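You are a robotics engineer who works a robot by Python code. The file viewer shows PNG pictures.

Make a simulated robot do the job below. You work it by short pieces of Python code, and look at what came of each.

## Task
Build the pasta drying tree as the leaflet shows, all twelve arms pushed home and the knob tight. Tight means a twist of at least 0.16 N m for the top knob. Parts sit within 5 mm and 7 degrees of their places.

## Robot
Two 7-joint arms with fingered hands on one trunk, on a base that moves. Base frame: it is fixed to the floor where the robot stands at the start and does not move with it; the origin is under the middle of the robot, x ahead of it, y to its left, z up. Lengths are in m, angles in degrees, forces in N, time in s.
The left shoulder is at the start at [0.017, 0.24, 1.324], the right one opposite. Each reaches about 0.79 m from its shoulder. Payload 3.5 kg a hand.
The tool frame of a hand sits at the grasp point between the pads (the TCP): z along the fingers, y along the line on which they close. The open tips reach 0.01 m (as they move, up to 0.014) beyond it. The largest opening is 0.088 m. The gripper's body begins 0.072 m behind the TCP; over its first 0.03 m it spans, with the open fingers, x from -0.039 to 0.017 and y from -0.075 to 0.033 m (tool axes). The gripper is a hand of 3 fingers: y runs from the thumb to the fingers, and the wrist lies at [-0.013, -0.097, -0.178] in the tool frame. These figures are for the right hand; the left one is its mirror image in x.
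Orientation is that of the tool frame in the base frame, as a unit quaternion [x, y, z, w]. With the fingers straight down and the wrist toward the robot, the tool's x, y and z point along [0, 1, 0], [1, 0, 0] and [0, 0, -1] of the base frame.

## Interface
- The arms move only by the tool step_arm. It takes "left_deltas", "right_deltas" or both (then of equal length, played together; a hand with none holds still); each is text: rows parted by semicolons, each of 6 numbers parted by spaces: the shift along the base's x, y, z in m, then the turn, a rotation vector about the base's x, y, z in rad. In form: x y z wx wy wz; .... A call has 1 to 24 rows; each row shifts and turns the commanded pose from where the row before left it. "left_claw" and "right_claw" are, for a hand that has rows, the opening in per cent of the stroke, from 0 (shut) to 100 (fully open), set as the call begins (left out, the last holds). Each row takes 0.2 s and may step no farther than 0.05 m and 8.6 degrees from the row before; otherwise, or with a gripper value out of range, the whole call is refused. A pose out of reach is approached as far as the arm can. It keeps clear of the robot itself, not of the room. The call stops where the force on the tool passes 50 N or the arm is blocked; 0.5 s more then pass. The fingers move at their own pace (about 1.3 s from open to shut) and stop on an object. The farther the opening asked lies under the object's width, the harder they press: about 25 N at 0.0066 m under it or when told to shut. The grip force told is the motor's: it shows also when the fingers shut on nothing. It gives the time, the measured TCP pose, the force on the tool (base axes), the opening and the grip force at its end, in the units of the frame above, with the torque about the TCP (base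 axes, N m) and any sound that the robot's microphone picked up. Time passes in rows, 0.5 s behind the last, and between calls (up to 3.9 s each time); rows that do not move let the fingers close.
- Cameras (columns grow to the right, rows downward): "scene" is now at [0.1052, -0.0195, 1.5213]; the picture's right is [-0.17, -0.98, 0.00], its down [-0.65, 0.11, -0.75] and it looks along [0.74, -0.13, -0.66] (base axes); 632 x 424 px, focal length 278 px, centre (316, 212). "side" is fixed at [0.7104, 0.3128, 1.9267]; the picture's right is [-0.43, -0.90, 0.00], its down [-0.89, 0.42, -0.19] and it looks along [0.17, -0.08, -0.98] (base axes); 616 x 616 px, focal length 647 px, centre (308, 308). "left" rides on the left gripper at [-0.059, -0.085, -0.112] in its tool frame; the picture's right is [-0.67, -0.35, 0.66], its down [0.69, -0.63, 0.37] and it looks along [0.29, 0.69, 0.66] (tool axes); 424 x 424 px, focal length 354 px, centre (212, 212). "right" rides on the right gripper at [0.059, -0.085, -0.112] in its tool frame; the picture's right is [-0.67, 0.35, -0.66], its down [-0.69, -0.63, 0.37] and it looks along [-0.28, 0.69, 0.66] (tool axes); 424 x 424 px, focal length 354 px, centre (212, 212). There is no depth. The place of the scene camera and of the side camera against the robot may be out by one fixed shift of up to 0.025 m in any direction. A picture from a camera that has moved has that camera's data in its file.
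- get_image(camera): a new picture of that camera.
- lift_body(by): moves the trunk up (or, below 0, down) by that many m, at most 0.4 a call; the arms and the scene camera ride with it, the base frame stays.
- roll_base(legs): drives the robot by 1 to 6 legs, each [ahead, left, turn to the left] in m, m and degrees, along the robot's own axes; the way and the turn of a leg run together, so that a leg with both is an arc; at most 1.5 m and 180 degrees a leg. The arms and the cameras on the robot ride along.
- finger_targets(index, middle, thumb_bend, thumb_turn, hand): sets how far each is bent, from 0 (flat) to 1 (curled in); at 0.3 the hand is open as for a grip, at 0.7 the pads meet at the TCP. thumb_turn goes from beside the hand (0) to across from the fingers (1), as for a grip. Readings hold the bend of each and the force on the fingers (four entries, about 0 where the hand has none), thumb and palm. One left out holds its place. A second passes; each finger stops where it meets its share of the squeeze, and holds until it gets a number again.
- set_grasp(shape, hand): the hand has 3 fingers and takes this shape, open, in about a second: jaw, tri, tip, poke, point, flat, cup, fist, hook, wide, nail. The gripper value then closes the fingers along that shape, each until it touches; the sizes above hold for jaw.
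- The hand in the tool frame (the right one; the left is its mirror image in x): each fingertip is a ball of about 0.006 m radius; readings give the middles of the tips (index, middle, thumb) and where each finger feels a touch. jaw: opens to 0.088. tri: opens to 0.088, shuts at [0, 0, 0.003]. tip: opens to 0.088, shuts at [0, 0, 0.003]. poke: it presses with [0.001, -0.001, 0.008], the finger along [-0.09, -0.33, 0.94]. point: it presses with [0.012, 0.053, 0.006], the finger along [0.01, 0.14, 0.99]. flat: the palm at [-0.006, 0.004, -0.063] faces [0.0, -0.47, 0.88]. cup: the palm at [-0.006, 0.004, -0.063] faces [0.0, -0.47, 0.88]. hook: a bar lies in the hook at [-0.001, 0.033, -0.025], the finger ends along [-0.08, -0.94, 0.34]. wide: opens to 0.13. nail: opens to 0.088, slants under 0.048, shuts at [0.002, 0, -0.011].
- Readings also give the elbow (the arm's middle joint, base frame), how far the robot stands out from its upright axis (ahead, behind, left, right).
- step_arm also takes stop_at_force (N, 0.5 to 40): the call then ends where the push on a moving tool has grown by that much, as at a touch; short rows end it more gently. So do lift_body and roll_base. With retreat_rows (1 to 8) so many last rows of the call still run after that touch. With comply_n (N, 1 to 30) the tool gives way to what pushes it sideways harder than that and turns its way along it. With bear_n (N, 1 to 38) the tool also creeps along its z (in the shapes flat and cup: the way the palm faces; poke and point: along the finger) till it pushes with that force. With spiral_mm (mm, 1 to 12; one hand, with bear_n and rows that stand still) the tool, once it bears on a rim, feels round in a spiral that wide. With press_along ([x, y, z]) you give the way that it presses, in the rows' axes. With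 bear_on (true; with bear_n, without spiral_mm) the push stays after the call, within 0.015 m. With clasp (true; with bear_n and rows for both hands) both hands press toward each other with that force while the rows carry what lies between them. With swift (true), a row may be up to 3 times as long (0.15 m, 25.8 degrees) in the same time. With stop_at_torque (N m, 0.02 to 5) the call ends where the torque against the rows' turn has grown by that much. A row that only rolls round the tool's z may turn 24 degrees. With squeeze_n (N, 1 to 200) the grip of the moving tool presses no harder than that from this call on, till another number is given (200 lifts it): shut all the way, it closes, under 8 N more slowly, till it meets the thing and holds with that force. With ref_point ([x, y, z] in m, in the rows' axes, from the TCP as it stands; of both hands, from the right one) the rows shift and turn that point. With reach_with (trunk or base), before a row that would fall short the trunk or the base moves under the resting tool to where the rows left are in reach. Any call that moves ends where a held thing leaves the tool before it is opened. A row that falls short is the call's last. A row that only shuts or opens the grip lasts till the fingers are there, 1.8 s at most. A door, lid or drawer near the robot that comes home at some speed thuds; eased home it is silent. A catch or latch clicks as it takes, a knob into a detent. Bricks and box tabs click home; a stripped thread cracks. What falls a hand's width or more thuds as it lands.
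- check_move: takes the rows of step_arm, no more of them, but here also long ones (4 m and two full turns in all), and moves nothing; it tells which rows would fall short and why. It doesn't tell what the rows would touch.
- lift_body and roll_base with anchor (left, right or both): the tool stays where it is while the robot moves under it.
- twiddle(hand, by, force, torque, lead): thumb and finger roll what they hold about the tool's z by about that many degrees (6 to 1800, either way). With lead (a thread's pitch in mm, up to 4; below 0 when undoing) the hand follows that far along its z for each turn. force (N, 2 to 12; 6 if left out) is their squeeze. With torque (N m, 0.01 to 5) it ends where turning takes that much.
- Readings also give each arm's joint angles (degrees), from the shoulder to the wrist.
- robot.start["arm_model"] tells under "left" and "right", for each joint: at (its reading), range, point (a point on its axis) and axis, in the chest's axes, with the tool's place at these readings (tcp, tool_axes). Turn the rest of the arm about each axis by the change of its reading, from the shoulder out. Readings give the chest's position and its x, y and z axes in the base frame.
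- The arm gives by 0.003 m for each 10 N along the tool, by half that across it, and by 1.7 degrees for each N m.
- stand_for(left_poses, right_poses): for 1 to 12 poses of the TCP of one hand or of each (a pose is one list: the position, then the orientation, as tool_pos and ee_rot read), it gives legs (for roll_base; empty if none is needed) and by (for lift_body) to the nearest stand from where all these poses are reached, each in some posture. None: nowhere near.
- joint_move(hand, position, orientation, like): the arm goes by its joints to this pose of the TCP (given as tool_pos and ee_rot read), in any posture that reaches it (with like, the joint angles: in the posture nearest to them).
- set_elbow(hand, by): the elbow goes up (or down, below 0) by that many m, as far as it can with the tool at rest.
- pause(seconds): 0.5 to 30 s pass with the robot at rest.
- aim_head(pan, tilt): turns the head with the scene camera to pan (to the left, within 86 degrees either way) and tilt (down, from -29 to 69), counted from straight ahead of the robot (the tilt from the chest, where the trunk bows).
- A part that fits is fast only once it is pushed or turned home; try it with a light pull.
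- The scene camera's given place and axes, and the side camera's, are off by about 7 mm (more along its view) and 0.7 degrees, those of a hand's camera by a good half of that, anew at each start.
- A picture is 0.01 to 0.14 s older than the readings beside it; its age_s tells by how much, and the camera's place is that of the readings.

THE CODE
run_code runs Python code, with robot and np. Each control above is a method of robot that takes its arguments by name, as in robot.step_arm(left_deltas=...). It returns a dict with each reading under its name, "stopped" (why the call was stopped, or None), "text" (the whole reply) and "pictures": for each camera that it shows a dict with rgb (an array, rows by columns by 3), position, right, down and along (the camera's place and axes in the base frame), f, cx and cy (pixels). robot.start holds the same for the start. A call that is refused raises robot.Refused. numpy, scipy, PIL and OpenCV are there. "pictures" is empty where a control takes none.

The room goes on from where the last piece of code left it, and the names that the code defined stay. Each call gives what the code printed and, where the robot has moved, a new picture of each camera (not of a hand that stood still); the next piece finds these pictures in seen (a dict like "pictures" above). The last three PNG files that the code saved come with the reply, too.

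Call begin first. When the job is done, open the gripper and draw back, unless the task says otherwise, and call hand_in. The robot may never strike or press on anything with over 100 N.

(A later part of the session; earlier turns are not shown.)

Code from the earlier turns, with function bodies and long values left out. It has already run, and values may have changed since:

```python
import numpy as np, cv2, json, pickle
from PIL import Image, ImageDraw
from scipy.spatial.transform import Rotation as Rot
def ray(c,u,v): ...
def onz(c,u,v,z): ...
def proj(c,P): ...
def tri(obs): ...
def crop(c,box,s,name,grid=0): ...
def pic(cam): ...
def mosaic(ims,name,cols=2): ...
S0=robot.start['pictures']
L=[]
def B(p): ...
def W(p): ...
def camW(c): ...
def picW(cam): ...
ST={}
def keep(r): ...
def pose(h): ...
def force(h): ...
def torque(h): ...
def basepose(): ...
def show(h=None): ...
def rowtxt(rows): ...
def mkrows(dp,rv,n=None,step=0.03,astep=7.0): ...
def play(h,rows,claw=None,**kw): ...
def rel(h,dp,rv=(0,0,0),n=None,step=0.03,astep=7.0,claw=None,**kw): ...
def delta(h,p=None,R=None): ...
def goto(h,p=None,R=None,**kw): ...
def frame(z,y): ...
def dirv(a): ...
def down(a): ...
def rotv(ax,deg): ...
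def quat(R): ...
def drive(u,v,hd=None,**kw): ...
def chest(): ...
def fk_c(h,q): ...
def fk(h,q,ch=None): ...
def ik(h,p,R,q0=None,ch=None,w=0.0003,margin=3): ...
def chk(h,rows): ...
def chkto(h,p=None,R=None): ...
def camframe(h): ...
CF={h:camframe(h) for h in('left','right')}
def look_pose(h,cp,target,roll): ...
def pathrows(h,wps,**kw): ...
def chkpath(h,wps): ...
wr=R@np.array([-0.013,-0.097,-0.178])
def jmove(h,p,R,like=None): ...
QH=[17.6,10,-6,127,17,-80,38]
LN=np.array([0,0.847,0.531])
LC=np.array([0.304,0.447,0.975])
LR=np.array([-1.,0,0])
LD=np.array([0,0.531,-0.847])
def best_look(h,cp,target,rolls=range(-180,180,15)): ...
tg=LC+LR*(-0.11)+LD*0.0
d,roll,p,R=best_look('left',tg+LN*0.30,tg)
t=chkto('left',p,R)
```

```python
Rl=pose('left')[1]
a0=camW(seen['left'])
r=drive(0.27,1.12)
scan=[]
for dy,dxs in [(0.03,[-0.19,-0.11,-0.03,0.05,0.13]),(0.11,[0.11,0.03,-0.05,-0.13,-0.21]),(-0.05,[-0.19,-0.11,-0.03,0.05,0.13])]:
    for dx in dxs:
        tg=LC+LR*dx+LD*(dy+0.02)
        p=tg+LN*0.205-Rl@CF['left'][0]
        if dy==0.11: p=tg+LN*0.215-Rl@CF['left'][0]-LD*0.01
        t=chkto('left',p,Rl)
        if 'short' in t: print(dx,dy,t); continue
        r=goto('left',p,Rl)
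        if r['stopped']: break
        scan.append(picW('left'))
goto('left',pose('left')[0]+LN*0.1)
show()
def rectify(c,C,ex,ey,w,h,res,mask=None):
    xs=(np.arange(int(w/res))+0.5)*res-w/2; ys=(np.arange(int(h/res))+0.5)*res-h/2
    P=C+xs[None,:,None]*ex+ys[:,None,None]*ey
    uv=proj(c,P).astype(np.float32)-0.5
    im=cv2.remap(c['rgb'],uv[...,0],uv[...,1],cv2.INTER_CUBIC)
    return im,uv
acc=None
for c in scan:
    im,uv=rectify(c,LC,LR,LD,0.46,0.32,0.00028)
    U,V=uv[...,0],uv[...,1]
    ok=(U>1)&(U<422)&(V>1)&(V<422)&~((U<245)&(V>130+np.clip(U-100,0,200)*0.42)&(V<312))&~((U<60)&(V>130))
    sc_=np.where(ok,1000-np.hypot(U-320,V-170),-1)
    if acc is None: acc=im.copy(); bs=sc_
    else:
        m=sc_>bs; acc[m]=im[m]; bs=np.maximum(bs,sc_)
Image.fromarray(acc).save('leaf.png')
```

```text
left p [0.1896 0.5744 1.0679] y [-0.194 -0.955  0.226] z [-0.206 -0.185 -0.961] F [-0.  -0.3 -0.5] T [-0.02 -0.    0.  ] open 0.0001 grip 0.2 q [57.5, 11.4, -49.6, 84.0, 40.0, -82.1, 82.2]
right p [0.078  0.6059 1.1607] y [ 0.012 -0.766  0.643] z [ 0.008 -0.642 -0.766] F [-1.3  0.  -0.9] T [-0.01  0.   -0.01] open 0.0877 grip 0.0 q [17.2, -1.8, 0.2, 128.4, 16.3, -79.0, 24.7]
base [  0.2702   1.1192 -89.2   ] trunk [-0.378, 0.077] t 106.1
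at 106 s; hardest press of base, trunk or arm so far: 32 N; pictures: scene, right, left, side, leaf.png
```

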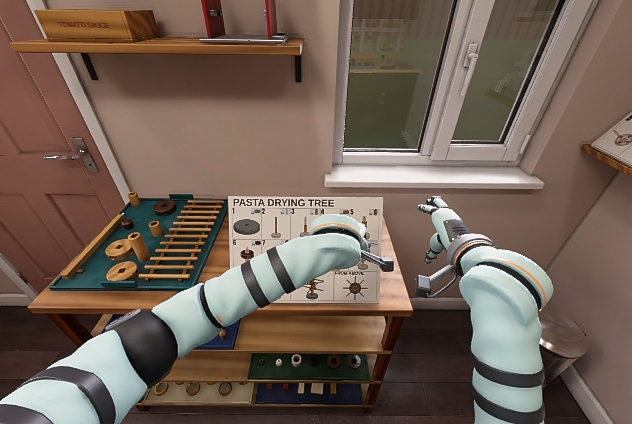

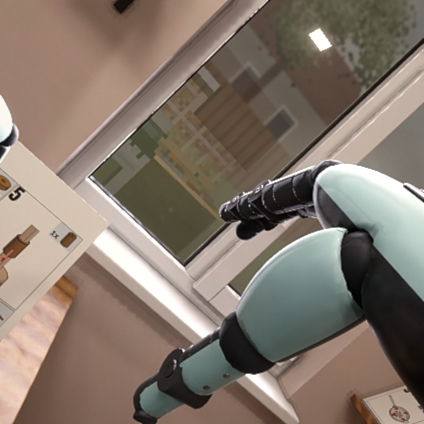

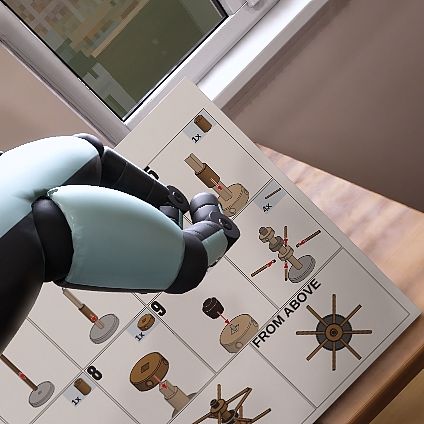

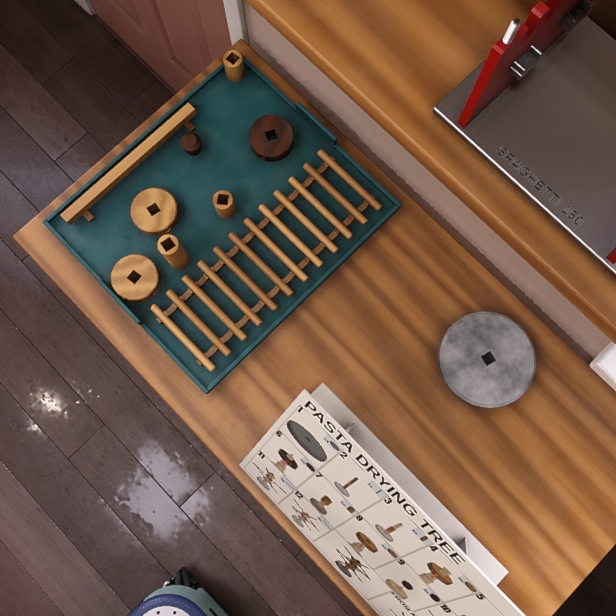

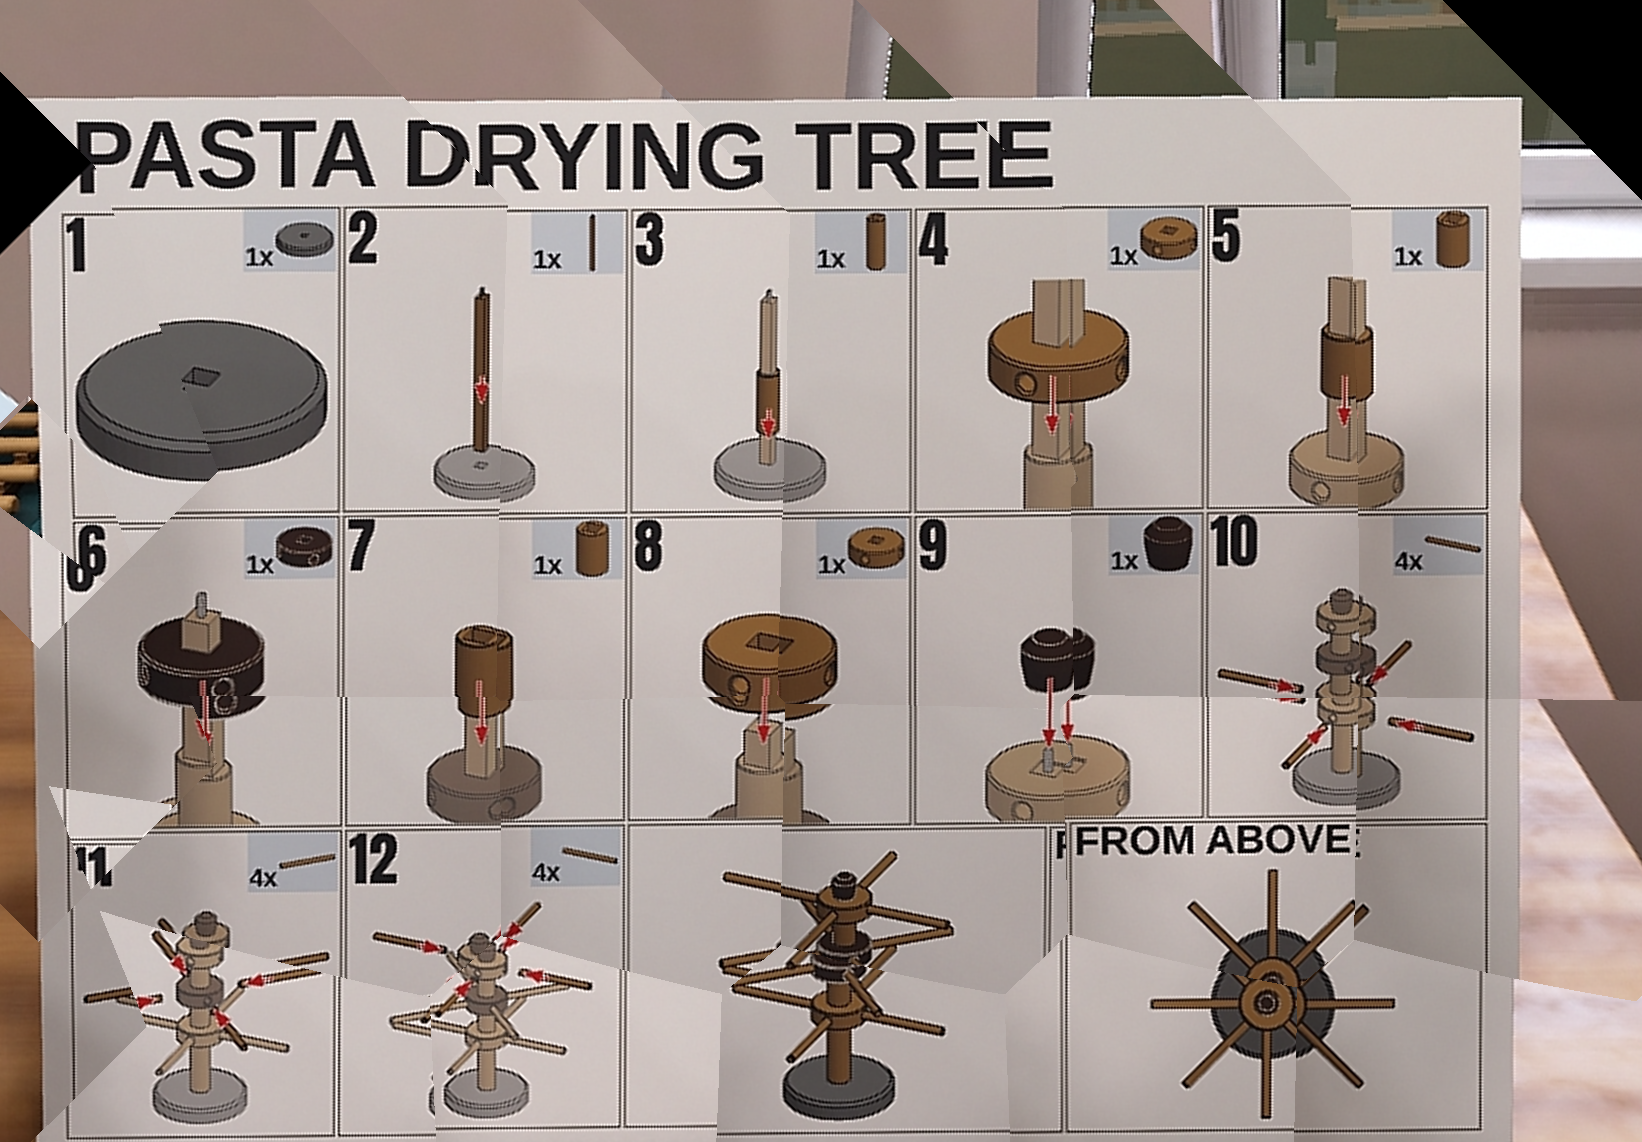

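```python
def panel(i,cx,cy,w=0.1,h=0.1):
    im,_=rectify(scan[i],LC+LR*cx+LD*cy,LR,LD,w,h,0.00017); return im
mosaic([panel(7,0.005,0.115),panel(6,0.095,0.115),panel(3,0.065,0.03),panel(4,0.145,0.03)],'a.png',2)
mosaic([panel(9,-0.17,0.115),panel(8,-0.09,0.115),panel(0,-0.17,0.03),panel(13,0.065,-0.06)],'b.png',2)
pickle.dump(scan,open('scan.pk','wb'))
```

```text
at 106 s; hardest press of base, trunk or arm so far: 32 N; pictures: a.png, b.png
```

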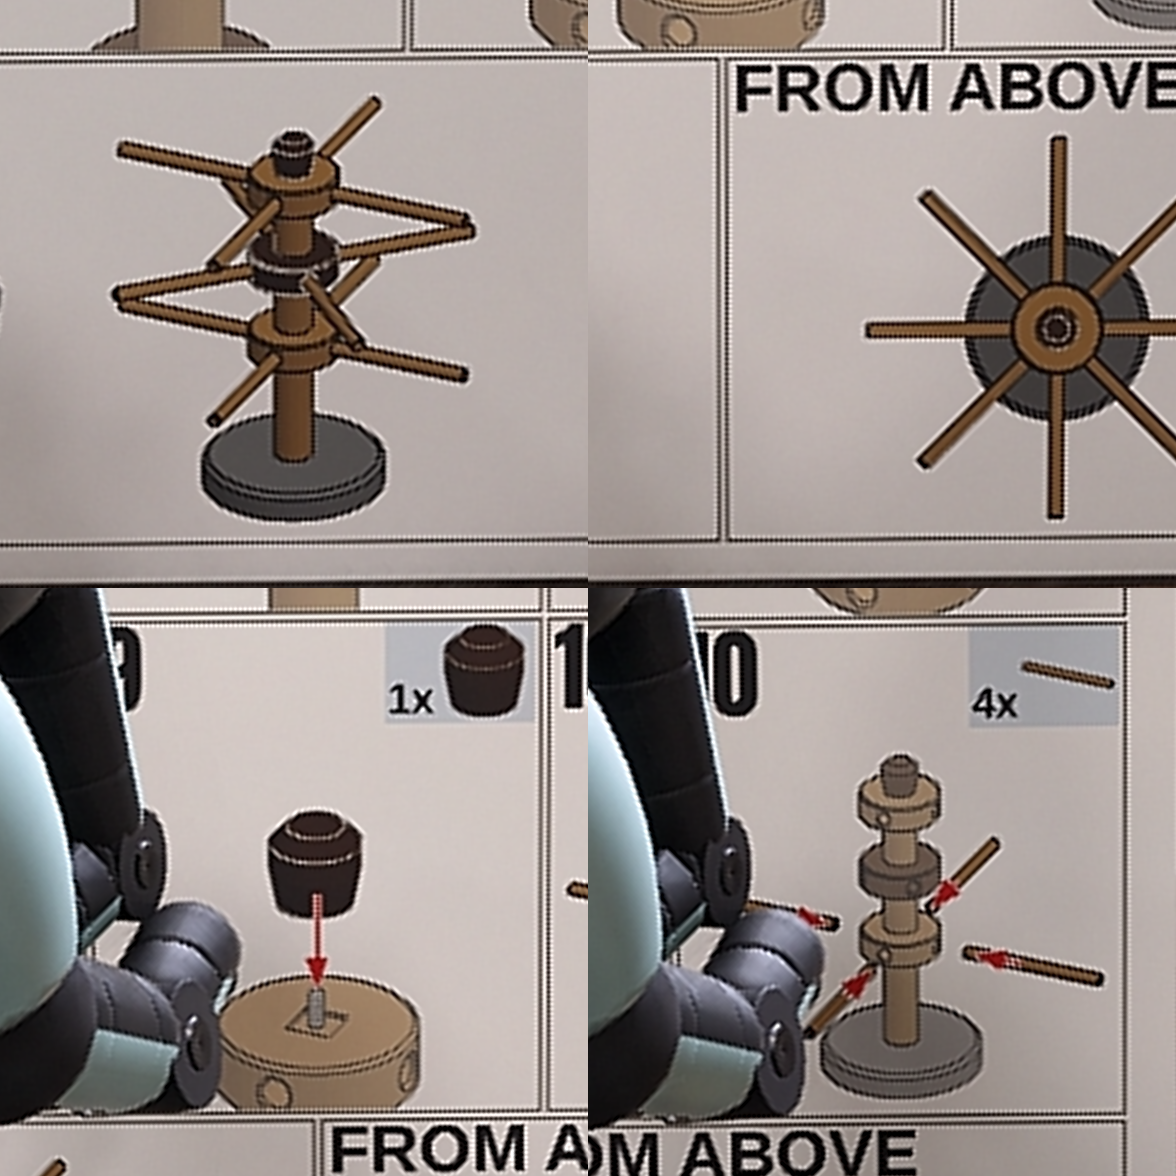

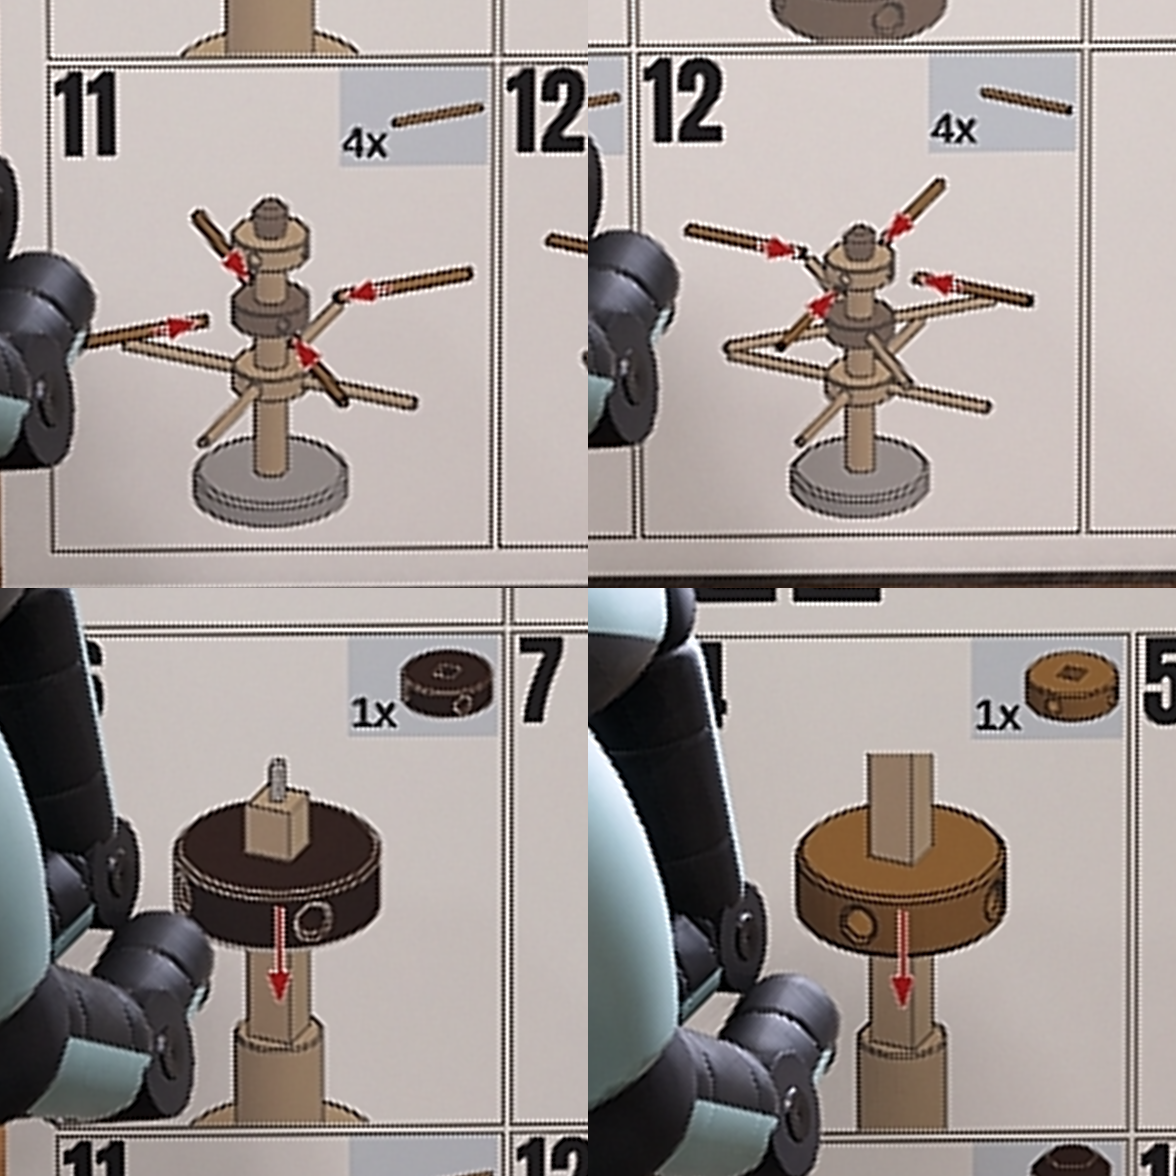

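```python
r=robot.check_move(left_deltas='0 0 0.01 0 0 0'); print({k:v for k,v in r.items() if k!='pictures'})
p,R,_=fk('left',QH)
wps=[(pose('left')[0]+[0.05,0.03,0.06],None),(p,R)]
t=chkpath('left',wps); print(t)
if 'short' not in t:
    play('left',pathrows('left',wps)); keep(robot.set_grasp(shape='jaw',hand='left'))
    r=drive(0.8,1.25); show()
    for i in range(2):
        r=keep(robot.lift_body(by=-0.12)); c,C=chest(); print(c,C[:,0],basepose(),ST['trunk travel left (down, up)'],ST['stands out'])
    r=keep(robot.lift_body(by=0.24)); show()
```

```text
{'stopped': None, 'text': 'every row is in reach\nleft fingertips at the last pose, as now bent (base frame): [[0.393, 0.398, 1.123], [0.405, 0.401, 1.121], [0.378, 0.37, 1.099]]', 'every row is in reach': '', 'left fingertips at the last pose, as now bent (base frame)': [[0.393, 0.398, 1.123], [0.405, 0.401, 1.121], [0.378, 0.37, 1.099]]}
every row is in reach
left fingertips at the last pose, as now bent (base frame): [[0.638, 0.539, 1.187], [0.649, 0.543, 1.187], [0.638, 0.501, 1.175]]
left p [1.0092 0.7393 1.1522] y [ 0.015 -0.779  0.627] z [ 0.021 -0.627 -0.779] F [-0.2 -0.7  0.3] T [ 0.    0.   -0.02] open 0.088 grip 0.1 q [32.5, 52.0, -35.8, 128.3, 22.0, -85.1, 89.7]
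right p [0.6088 0.7359 1.1615] y [ 0.012 -0.767  0.641] z [ 0.002 -0.641 -0.767] F [-0.7  0.2 -0.1] T [ 0.03 -0.02 -0.01] open 0.0877 grip 0.0 q [17.3, -1.8, 0.2, 128.2, 16.2, -79.0, 24.7]
base [  0.7949   1.2469 -88.9   ] trunk [-0.378, 0.076] t 114.2
[0.7969 1.2453 1.1831] [ 0.0162 -0.9944 -0.1042] [  0.7948   1.2468 -88.9   ] [-0.258, 0.196] [0.56, 0.255, 0.397, 0.306]
[0.7987 1.1986 1.054 ] [ 0.0157 -0.9648 -0.2626] [  0.7948   1.2468 -88.9   ] [-0.138, 0.316] [0.563, 0.255, 0.299, 0.3]
left p [1.0081 0.7384 1.1495] y [ 0.01  -0.781  0.624] z [ 0.018 -0.624 -0.781] F [ 0.3  0.3 -0.5] T [ 0.03  0.01 -0.01] open 0.088 grip 0.1 q [17.4, -4.9, 2.5, 127.0, 16.4, -78.5, 20.6]
right p [0.6069 0.7317 1.1516] y [ 0.014 -0.777  0.629] z [ 0.007 -0.629 -0.777] F [ 0.6 -0.6  0.4] T [ 0.    0.03 -0.02] open 0.0877 grip 0.1 q [17.6, -5.6, 2.6, 127.0, 16.2, -78.2, 20.1]
base [  0.7948   1.2469 -88.9   ] trunk [-0.378, 0.076] t 123.1
at 123 s; hardest press of base, trunk or arm so far: 32 N; pictures: scene, right, left, side
```

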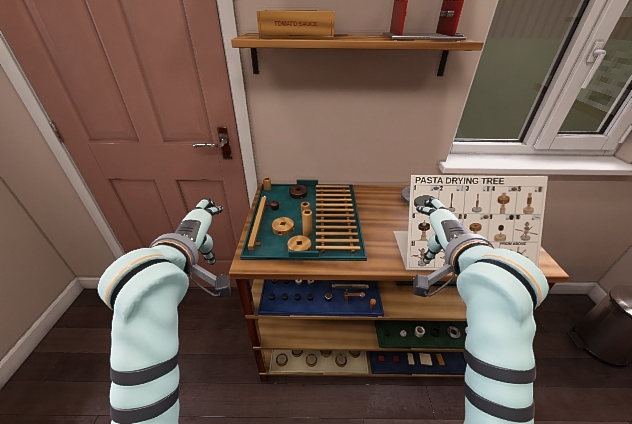

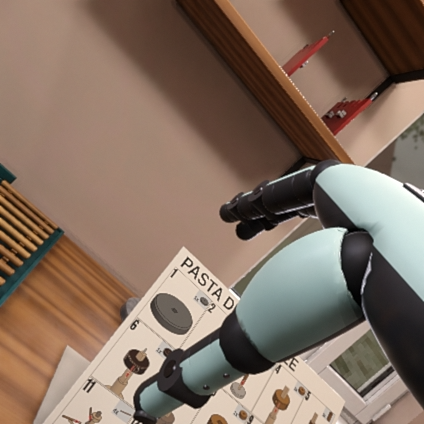

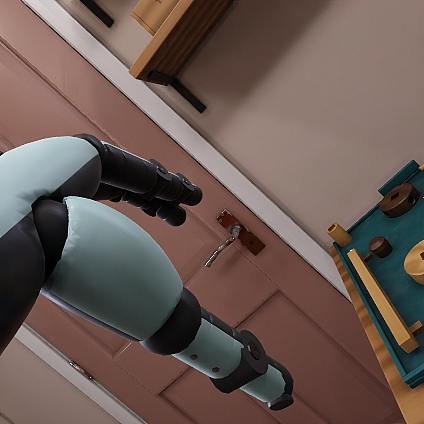

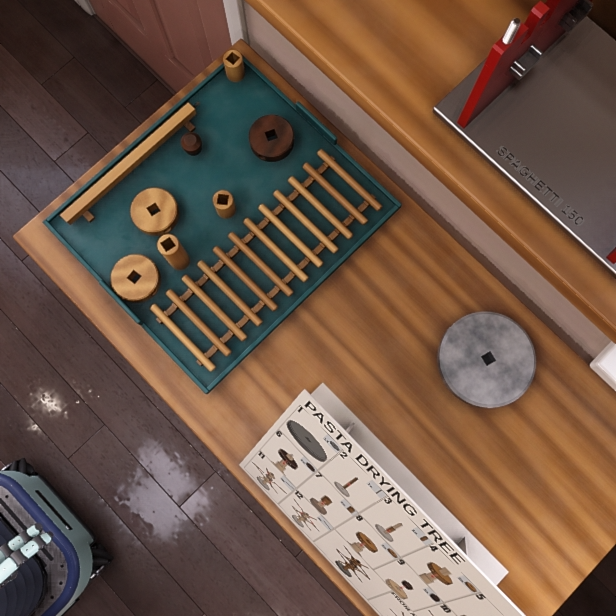

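```python
sA=camW(seen['scene']); s0=camW(S0['scene']); sdW=camW(S0['side']); l2=camW(L[2])
crop(sA,(220,0,500,100),4,'a.png',20); crop(s0,(140,0,360,120),4,'b.png',20); crop(sA,(220,160,430,290),5,'c.png',10)
```

```text
at 123 s; hardest press of base, trunk or arm so far: 32 N; pictures: a.png, b.png, c.png
```

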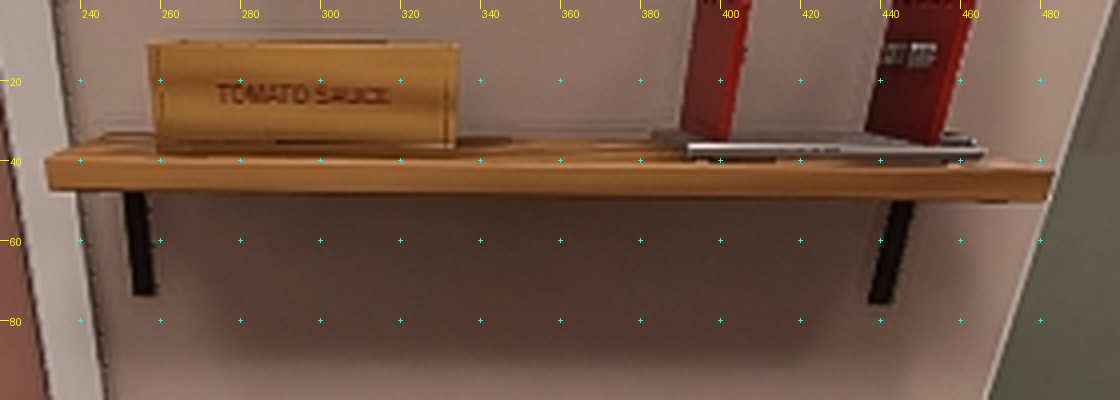

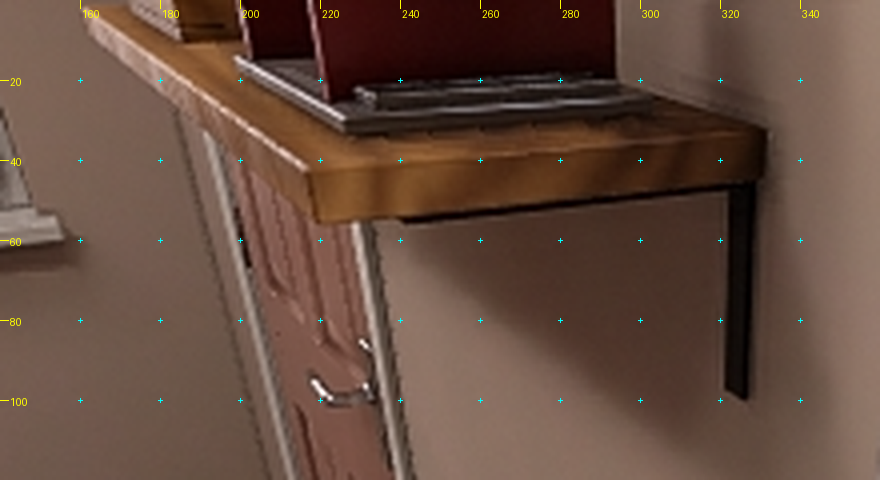

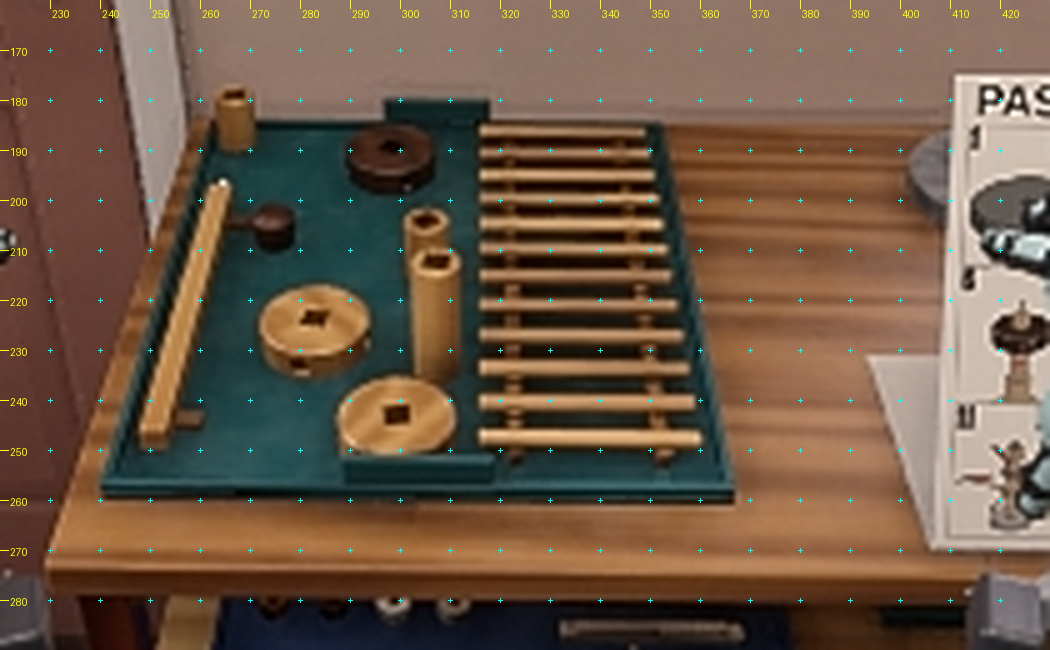

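```python
print('shelf near front bottom',tri([(sA,482,50),(s0,219,55.5)]))
print('shelf near front top',tri([(sA,483.5,42.5),(s0,216.5,42.5)]))
print('shelf far front top',tri([(sA,231.5,39.5),(s0,161,3)]))
print('bracket bottom',tri([(sA,443,76),(s0,327,99.5)]))
print('leaf top',tri([(sA,411,175),(sdW,305,389),(s0,152,184)]))
print('counter FL',tri([(sA,229.5,273),(sdW,13,236),(s0,120,177)]))
def s3(x,y): return (30+x/3,30+y/3)
P={}
for nm,a,b,c in [('sleeveA',(266.6,179),s3(607,83),(232.5,144.3)),('sleeveB',(305,204),s3(578,509),(199.5,174)),('long',(307,212.3),s3(412,642),(163.5,172.5)),('dark',(298,189.3),s3(723,315),(233.5,165)),('hubA',(283,223.5),s3(370,537),(174,175)),('hubB',(299.4,242.6),s3(313,741),None),('knob',(274.6,202.5),s3(481,329),(203.5,161)),('post end',(250.6,246),s3(101,566),(140,171)),('post top',(264,197),s3(488,230),(210,155)),('arm0 -u',(360,247.5),s3(548,1015),None),('arm0 +u',(316,247.5),s3(368,829),None),('arm11 -u',(349,186.4),s3(1048,532),(260.5,191)),('arm11 +u',(316,186),s3(870,365),(248,173.5)),('tray c',(366.6,258.4),s3(531,1088),None)]:
    obs=[(sA,*a),(sdW,*b)]+([(s0,*c)] if c else [])
    X,e=tri(obs); P[nm]=X; print(nm,X,e)
```

```text
shelf near front bottom (array([0.324 , 0.1781, 1.4127]), [array([ 0. , -0.7]), array([0.1, 1.3])])
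shelf near front top (array([0.3258, 0.1774, 1.4314]), [array([ 0. , -0.6]), array([0.1, 1.1])])
shelf far front top (array([1.0612, 0.1844, 1.4375]), [array([-0.1, -0.2]), array([0.1, 0.2])])
bracket bottom (array([ 0.3335, -0.0385,  1.3035]), [array([-0.1, -0.4]), array([-0.1,  0.7])])
leaf top (array([0.5173, 0.3728, 1.0992]), [array([ 1. , -0.4]), array([-2.9, -1. ]), array([1.1, 0.4])])
counter FL (array([1.0775, 0.545 , 0.8429]), [array([ 0.8, -0.8]), array([-3.5, -0.7]), array([0.7, 0.8])])
sleeveA [1.0321 0.0546 0.9   ] [array([ 0.8, -0. ]), array([-2.7, -1.6]), array([0.4, 0.3])]
sleeveB [0.8526 0.2425 0.8963] [array([1. , 0.1]), array([-2.3, -1.9]), array([0.3, 0.3])]
long [0.84   0.363  0.9464] [array([ 0.7, -0.3]), array([-2.1, -1.6]), array([0.2, 0.6])]
dark [0.8904 0.0967 0.8742] [array([ 0.9, -0.1]), array([-2.3, -2.5]), array([0.1, 0.6])]
hubA [0.9302 0.3362 0.8746] [array([ 0.8, -0.3]), array([-2.4, -1.5]), array([0.3, 0.5])]
hubB [0.8635 0.4363 0.8697] [array([0.9, 0.4]), array([-1.1, -1.9])]
knob [0.9787 0.2057 0.8787] [array([ 0.7, -0.3]), array([-2.1, -1.7]), array([0.2, 0.6])]
post end [1.0236 0.4581 0.8768] [array([ 0.9, -0.6]), array([-3.3, -1.7]), array([0.4, 0.9])]
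post top [1.0262 0.1638 0.8758] [array([1.3, 0. ]), array([-4.6, -1.5]), array([0.9, 0.3])]
arm0 -u [0.6594 0.4457 0.8596] [array([0.8, 0.3]), array([-0.7, -1.6])]
arm0 +u [0.8073 0.4478 0.859 ] [array([0.9, 0.4]), array([-1. , -1.7])]
arm11 -u [0.6651 0.054  0.866 ] [array([ 0.7, -0.2]), array([-2.4, -1.4]), array([0.4, 0.4])]
arm11 +u [0.8114 0.056  0.8657] [array([1.1, 0.2]), array([-3.2, -1.9]), array([0.6, 0. ])]
tray c [0.6394 0.4802 0.8432] [array([1. , 0.3]), array([-0.8, -1.9])]
at 123 s; hardest press of base, trunk or arm so far: 32 N; pictures: none, as the robot has not moved
```

```python
helper4 = r'''
def box_d(P,lo,hi):
    P=np.atleast_2d(P); d=np.maximum(np.maximum(np.array(lo)-P,P-np.array(hi)),0); return np.linalg.norm(d,axis=1)
_l=[]
for uu in np.linspace(0.09,0.52,30):
    for s_ in np.linspace(0,1,20): _l.append([uu,0.372+0.155*s_,1.10-0.25*s_])
for uu in (0.16,0.45):
    for s_ in np.linspace(0,1,20): _l.append([uu,0.372-0.045*s_,1.10-0.25*s_])
LEAFP=np.array(_l)
from scipy.spatial import cKDTree
LEAFT=cKDTree(LEAFP)
def hand_spheres(h,p,R):
    s=1 if h=='right' else -1
    loc=[([0,0.045,-0.01],0.016),([0,-0.045,-0.01],0.012),([0,0.04,-0.05],0.022),([0,-0.04,-0.05],0.02),([-0.01,0.005,-0.09],0.03),([-0.01,-0.045,-0.095],0.035),([-0.013,-0.065,-0.135],0.042),([-0.013,-0.097,-0.178],0.055),([0.062,-0.09,-0.12],0.024),([0.035,-0.075,-0.125],0.012)]
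    return np.array([p+R@(np.array(a)*[s,1,1]) for a,_ in loc]),np.array([r for _,r in loc])
def arm_spheres(h,q,ch=None):
    p,R,pts=fk(h,q,ch); C,r=hand_spheres(h,p,R)
    C2=[pts[1]+(pts[3]-pts[1])*t for t in np.linspace(0.2,1,6)]+[pts[3]+(pts[5]-pts[3])*t for t in np.linspace(0.15,0.85,6)]
    return np.vstack([C,C2]),np.r_[r,[0.055]*6,[0.05]*6]
def env_clear(C,r):
    o={}
    o['counter']=(box_d(C,[0,0,0],[1.08,0.545,0.85])-r).min()
    o['wall']=(C[:,1]+0.035-r).min()
    o['shelf']=(box_d(C,[0.32,-0.1,1.405],[1.07,0.19,1.7])-r).min()
    o['leaf']=(LEAFT.query(C)[0]-r).min()
    return {k:round(float(v),3) for k,v in o.items()}
def simpath(h,wps,q0=None,ch=None,verbose=True,step=0.04):
    q=np.array(ST[h+'_joint angles'] if q0 is None else q0,float); p0,R0,_=fk(h,q,ch); worst={}
    for p,R in wps:
        p=p0 if p is None else np.asarray(p,float); R=R0 if R is None else R
        rv=Rot.from_matrix(R@R0.T).as_rotvec(); n=max(1,int(np.linalg.norm(p-p0)/step),int(np.linalg.norm(rv)/0.2)); w={}
        for t in np.linspace(0,1,n+1)[1:]:
            q,e,ea=ik(h,p0+(p-p0)*t,Rot.from_rotvec(rv*t).as_matrix()@R0,q,ch)
            for k,v in env_clear(*arm_spheres(h,q,ch)).items(): w[k]=min(w.get(k,9),v)
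        if verbose: print('  ',p.round(3),q.round(0),'err %.3f %.1f'%(e,ea),w,'elbow',fk(h,q,ch)[2][3].round(2))
        p0,R0=p,R
    return q
def go(h,wps,**kw):
    t=chkpath(h,wps)
    if 'short' in t:
        print('NOT RUN:',t); return None
    rk={k:kw.pop(k) for k in ('step','astep') if k in kw}
    return play(h,pathrows(h,wps,**rk),**kw)
'''
open('helper4.py','w').write(helper4); exec(helper4)
for q in ([-15,10,0,135,15,-65,30],[-25,10,0,135,15,-50,30],[-10,10,0,138,15,-50,30]):
    p,R,pts=fk('right',q); print(p,R[:,2],pts[3],pts[5])
QP=[-20,10,0,137,15,-45,30]
p,R,pts=fk('right',QP); print(p,R[:,2],pts[3],pts[5]); print(chkto('right',p,R))
```

```text
[0.5102 0.8567 1.0127] [-0.0832 -0.4603 -0.8838] [0.5053 1.2888 1.0117] [0.5223 1.0253 1.1249]
[0.5125 0.8892 0.9901] [ 0.0291 -0.5056 -0.8622] [0.5087 1.3425 1.0263] [0.5119 1.0633 1.0941]
[0.5476 0.8195 1.1077] [ 0.0869 -0.734  -0.6736] [0.5047 1.2612 1.0078] [0.5304 1.016  1.1554]
[0.5315 0.8565 1.0492] [ 0.0929 -0.6571 -0.748 ] [0.5067 1.316  1.0179] [0.5187 1.047  1.118 ]
every row is in reach
right fingertips at the last pose, as now bent (base frame): [[0.634, 0.722, 1.083], [0.621, 0.717, 1.08], [0.621, 0.796, 1.019]]
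at 123 s; hardest press of base, trunk or arm so far: 32 N; pictures: scene, side
```

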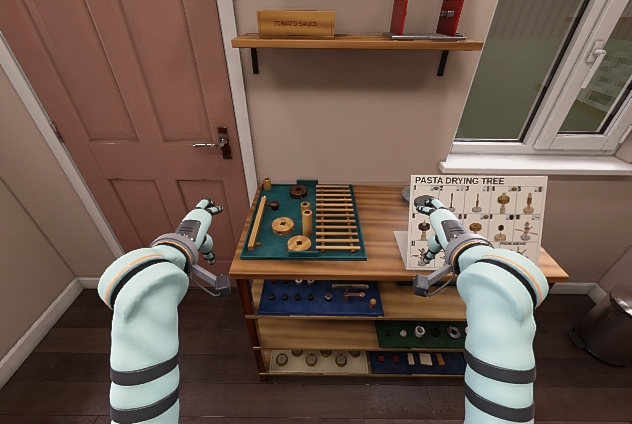

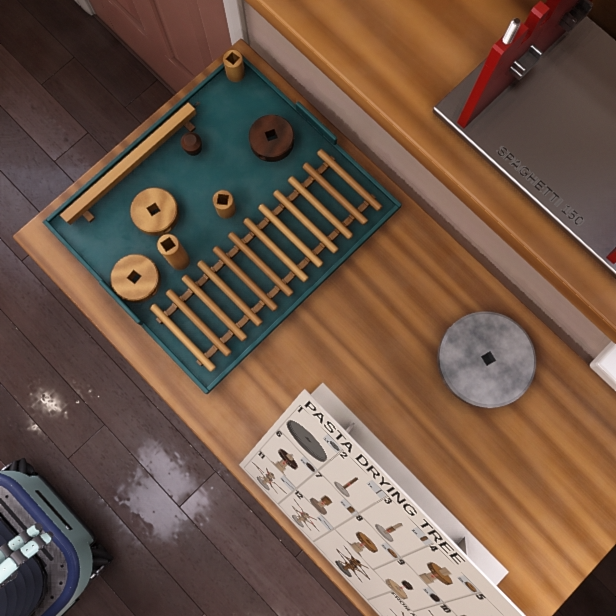

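```python
p,R=pose('right'); wr=R@np.array([-0.013,-0.097,-0.178])
r=rel('right',[0,0,0],[-np.radians(25),0,0],n=5,ref_point=wr); show('right')
if pose('right')[0][2]>1.2:
    r=drive(0.74,0.88,-90); show()
    print(env_clear(*arm_spheres('right',ST['right_joint angles'])),env_clear(*arm_spheres('left',ST['left_joint angles'])))
keep(robot.aim_head(pan=0,tilt=45))
```

```text
right p [0.6093 0.7172 1.2402] y [ 0.015 -0.434  0.901] z [ 0.007 -0.901 -0.434] F [-0.3  0.5  0.4] T [ 0.   -0.02  0.02] open 0.0877 grip 0.0 q [18.1, 12.9, -8.1, 127.1, -3.6, -52.1, 39.0]
left p [0.9441 0.3669 1.1513] y [-0.004 -0.781  0.625] z [ 0.008 -0.625 -0.781] F [ 0.7  0.2 -0.4] T [-0.01 -0.03  0.02] open 0.088 grip 0.0 q [17.2, -4.8, 2.4, 127.0, 16.3, -78.3, 20.6]
right p [0.544  0.3537 1.2412] y [ 0.008 -0.433  0.901] z [-0.007 -0.901 -0.433] F [0.7 0.5 0.2] T [-0.03  0.   -0.02] open 0.0877 grip 0.1 q [18.3, 13.0, -7.9, 127.1, -3.3, -52.2, 39.0]
base [  0.742    0.8803 -90.3   ] trunk [-0.378, 0.076] t 128.3
{'counter': 0.216, 'wall': 0.365, 'shelf': 0.178, 'leaf': 0.099} {'counter': 0.219, 'wall': 0.361, 'shelf': 0.238, 'leaf': 0.376}
at 129 s; hardest press of base, trunk or arm so far: 32 N; pictures: scene, right, left, side
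```

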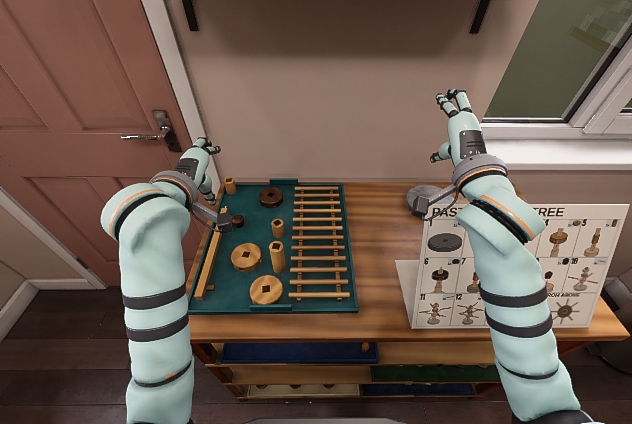

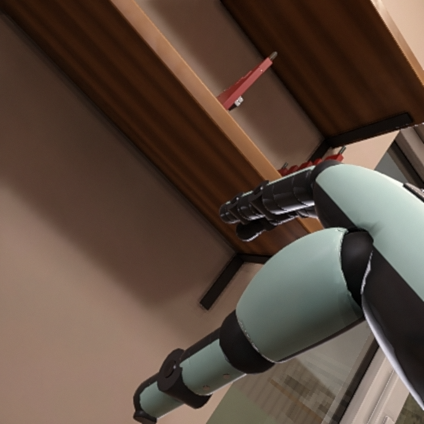

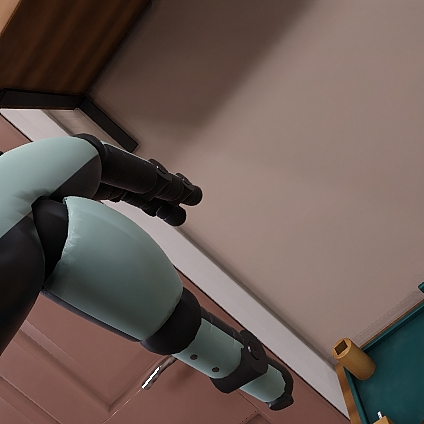

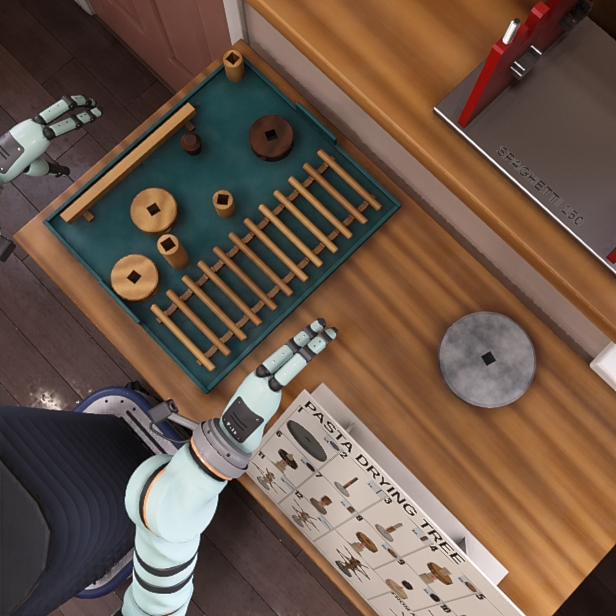

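```python
def snap(h):
    r=robot.get_image(camera=h); c=camW(r['pictures'][h])
    if h+'_tool_pos' in r: keep(r)
    if h in('left','right'): c['tool']=pose(h); c['q']=ST[h+'_joint angles']; c['h']=h
    return c
r=robot.get_image(camera='left'); print(r.keys())
def aim(h,R,target,dist,px=(300,150)):
    Rc=R@CF[h][1]; d=Rc@np.array([(px[0]-212)/354,(px[1]-212)/354,1]); d/=np.linalg.norm(d)
    return np.asarray(target)-d*dist-R@CF[h][0]
def tilted(yaw,pitch=0,roll=0):
    # pitch>0: fingers swing toward tool y ; roll>0: fingers swing toward tool x
    return down(yaw)@rotv([1,0,0],-pitch)@rotv([0,1,0],roll)
tg=np.array([0.86,0.33,0.875])
plan=[]
for yaw,pitch,roll,dist,px in [(-90,0,0,0.33,(300,200)),(-90,-20,0,0.3,(290,150)),(-120,-15,0,0.3,(300,170)),(-150,-10,0,0.32,(300,200)),(-150,-20,20,0.3,(260,120)),(-120,0,20,0.33,(260,130)),(-90,-10,25,0.33,(240,110)),(-60,-15,10,0.3,(300,180)),(-40,-10,0,0.32,(320,220)),(-60,-10,-20,0.3,(330,260)),(-90,-10,-25,0.3,(330,250)),(-120,-10,-25,0.3,(330,230))]:
    R=tilted(yaw,pitch,roll); p=aim('left',R,tg,dist,px); plan.append((p,R))
q=simpath('left',plan); print(chkpath('left',plan))
```

```text
dict_keys(['stopped', 'text', 'taken', 'pictures'])
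   [0.889 0.445 1.025] [  15.  -20.    1.  120.   18. -115.   31.] err 0.000 0.0 {'counter': 0.169, 'wall': 0.377, 'shelf': 0.278, 'leaf': 0.323} elbow [0.88 0.77 1.04]
   [0.914 0.41  1.015] [  37.  -20.   22.   99.   25. -135.   37.] err 0.000 0.0 {'counter': 0.143, 'wall': 0.369, 'shelf': 0.26, 'leaf': 0.323} elbow [0.87 0.69 1.08]
   [0.94  0.372 1.015] [  40.   -9.   24.   90.   44. -133.   11.] err 0.000 0.0 {'counter': 0.145, 'wall': 0.341, 'shelf': 0.235, 'leaf': 0.351} elbow [0.92 0.66 1.08]
   [0.946 0.346 1.033] [  48.   -3.   28.   78.   63. -140.  -10.] err 0.000 0.0 {'counter': 0.158, 'wall': 0.332, 'shelf': 0.197, 'leaf': 0.366} elbow [0.95 0.62 1.11]
   [0.964 0.362 1.012] [  34.   -0.   10.   93.   50. -127.  -22.] err 0.000 0.0 {'counter': 0.139, 'wall': 0.361, 'shelf': 0.249, 'leaf': 0.37} elbow [0.97 0.67 1.07]
   [0.952 0.469 0.987] [   4.   -9.    1.  125.   29. -104.   -8.] err 0.000 0.0 {'counter': 0.13, 'wall': 0.39, 'shelf': 0.299, 'leaf': 0.369} elbow [0.93 0.82 1.01]
   [0.869 0.492 1.   ] [  11.  -20.  -18.  113.   -2. -125.   36.] err 0.000 0.0 {'counter': 0.132, 'wall': 0.456, 'shelf': 0.377, 'leaf': 0.268} elbow [0.87 0.8  1.03]
   [0.843 0.401 1.023] [  39.  -20.    3.   87.   15. -140.   81.] err 0.000 0.0 {'counter': 0.142, 'wall': 0.366, 'shelf': 0.251, 'leaf': 0.208} elbow [0.86 0.68 1.09]
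   [0.833 0.392 1.044] [  39.  -20.   -0.   89.   16. -144.  108.] err 0.000 0.0 {'counter': 0.168, 'wall': 0.369, 'shelf': 0.249, 'leaf': 0.208} elbow [0.86 0.68 1.09]
   [0.904 0.387 1.02 ] [  24.   -3.    1.  107.   36. -120.   84.] err 0.000 0.0 {'counter': 0.155, 'wall': 0.368, 'shelf': 0.277, 'leaf': 0.265} elbow [0.96 0.72 1.04]
   [0.942 0.365 1.01 ] [  29.    9.   10.   94.   63. -113.   52.] err 0.000 0.0 {'counter': 0.145, 'wall': 0.331, 'shelf': 0.276, 'leaf': 0.362} elbow [1.02 0.69 1.05]
   [0.961 0.326 1.003] [  45.   15.   13.   61.   78. -115.   18.] err 0.000 0.0 {'counter': 0.138, 'wall': 0.287, 'shelf': 0.222, 'leaf': 0.422} elbow [1.04 0.62 1.12]
every row is in reach
left fingertips at the last pose, as now bent (base frame): [[1.186, 0.346, 0.995], [1.199, 0.345, 0.987], [1.21, 0.441, 1.011]]
at 129 s; hardest press of base, trunk or arm so far: 32 N; pictures: scene, side
```

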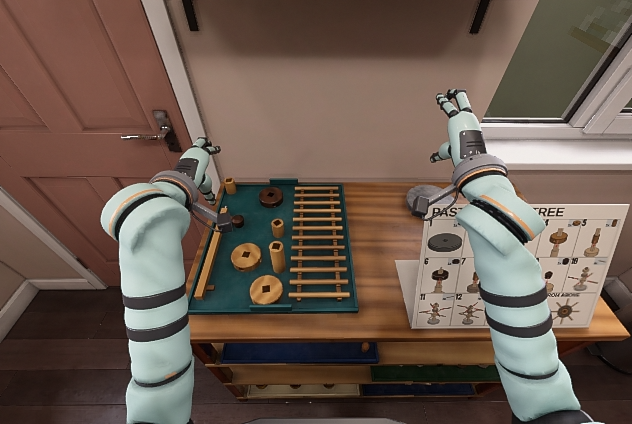

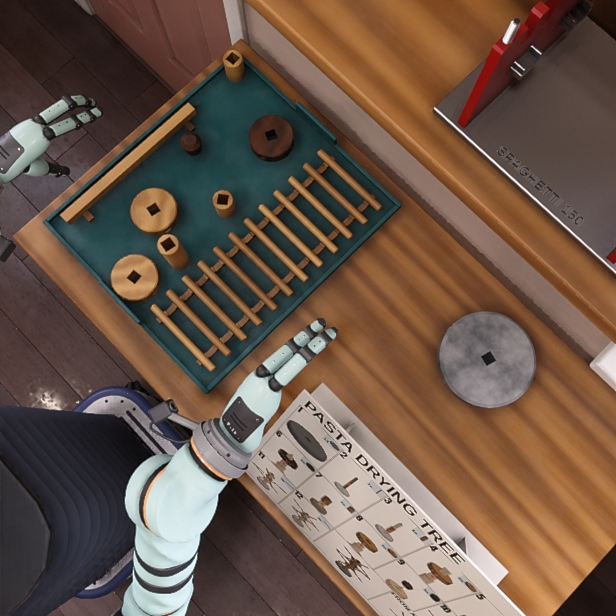

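```python
keep(robot.set_grasp(shape='fist',hand='left'))
calL=[]
for p,R in plan:
    r=goto('left',p,R)
    if r['stopped']: break
    keep(robot.pause(seconds=0.5))
    c=snap('left'); calL.append(c)
    pt,Rt=c['tool']; Rc=np.stack([c['right'],c['down'],c['along']],1)
    print((pt-p).round(4),np.degrees(Rot.from_matrix(Rt@R.T).as_rotvec()).round(2),Rt.T@(c['position']-pt),np.degrees(Rot.from_matrix(Rt.T@Rc@CF['left'][1].T).as_rotvec()).round(2),ST['left_joint angles'])
mosaic(calL,'a.png',4)
pickle.dump(calL,open('calL.pk','wb'))
```

```text
[ 0.0024  0.0004 -0.0001] [-0.09  0.13  0.16] [-0.0591 -0.0859 -0.1112] [-0.07  0.04  0.03] [17.8, 5.4, -13.7, 120.7, 40.7, -123.9, 62.3]
[-0.0008  0.      0.0003] [ 0.06 -0.03  0.09] [-0.0584 -0.0848 -0.1111] [-0.18 -0.02 -0.07] [32.7, 8.2, -6.2, 98.7, 66.7, -144.2, 74.5]
[ 0.0008 -0.0002 -0.0002] [-0.07 -0.21 -0.1 ] [-0.0588 -0.0855 -0.1103] [-0.22  0.04 -0.03] [36.2, 19.9, -8.7, 90.5, 73.0, -121.4, 34.2]
[-0.     -0.0013 -0.0019] [ 0.19  0.13 -0.22] [-0.0598 -0.0871 -0.1116] [ 0.   -0.03 -0.09] [43.0, 22.4, -6.0, 78.3, 87.6, -118.9, 0.6]
[0.0001 0.0015 0.002 ] [-0.22 -0.09  0.19] [-0.0588 -0.0846 -0.1115] [-0.2   0.03  0.01] [34.7, 23.3, -13.6, 94.5, 69.1, -116.3, -4.2]
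[-0.002   0.0006 -0.    ] [-0.2   0.31 -0.08] [-0.0572 -0.0839 -0.1117] [ 0.14 -0.02  0.04] [6.9, 17.4, -13.9, 125.3, 40.1, -103.2, 19.6]
[-0.0004 -0.002   0.0001] [ 0.25 -0.03 -0.01] [-0.0593 -0.0863 -0.1103] [0.06 0.07 0.08] [17.4, -4.8, -26.2, 113.5, 27.1, -145.8, 63.6]
[-0.0005  0.0005 -0.0009] [ 0.11 -0.07 -0.03] [-0.0597 -0.0857 -0.1108] [-0.21  0.03 -0.1 ] [39.0, -9.0, -9.1, 88.1, 42.4, -155.0, 103.2]
[-0.0003 -0.0004  0.0004] [ 0.03 -0.12 -0.05] [-0.0577 -0.0838 -0.1119] [-0.08  0.13 -0.  ] [40.1, -9.2, -10.8, 90.2, 45.4, -161.6, 132.9]
[ 0.0027 -0.0011 -0.0005] [-0.14  0.1  -0.03] [-0.0594 -0.0863 -0.1121] [-0.19 -0.1  -0.  ] [27.9, 24.0, -19.6, 108.1, 55.7, -114.8, 108.8]
[-0.0004  0.0012  0.0004] [ 0.   -0.08  0.13] [-0.0579 -0.0848 -0.1119] [-0.12  0.01 -0.11] [29.3, 33.0, -14.2, 94.7, 74.7, -92.1, 63.4]
[-0.0025 -0.      0.0003] [ 0.42  0.2  -0.17] [-0.0563 -0.0874 -0.1113] [-0.05  0.02  0.06] [44.9, 30.8, -13.9, 61.3, 96.2, -97.0, 19.4]
at 157 s; hardest press of base, trunk or arm so far: 32 N; pictures: scene, left, side, a.png
```

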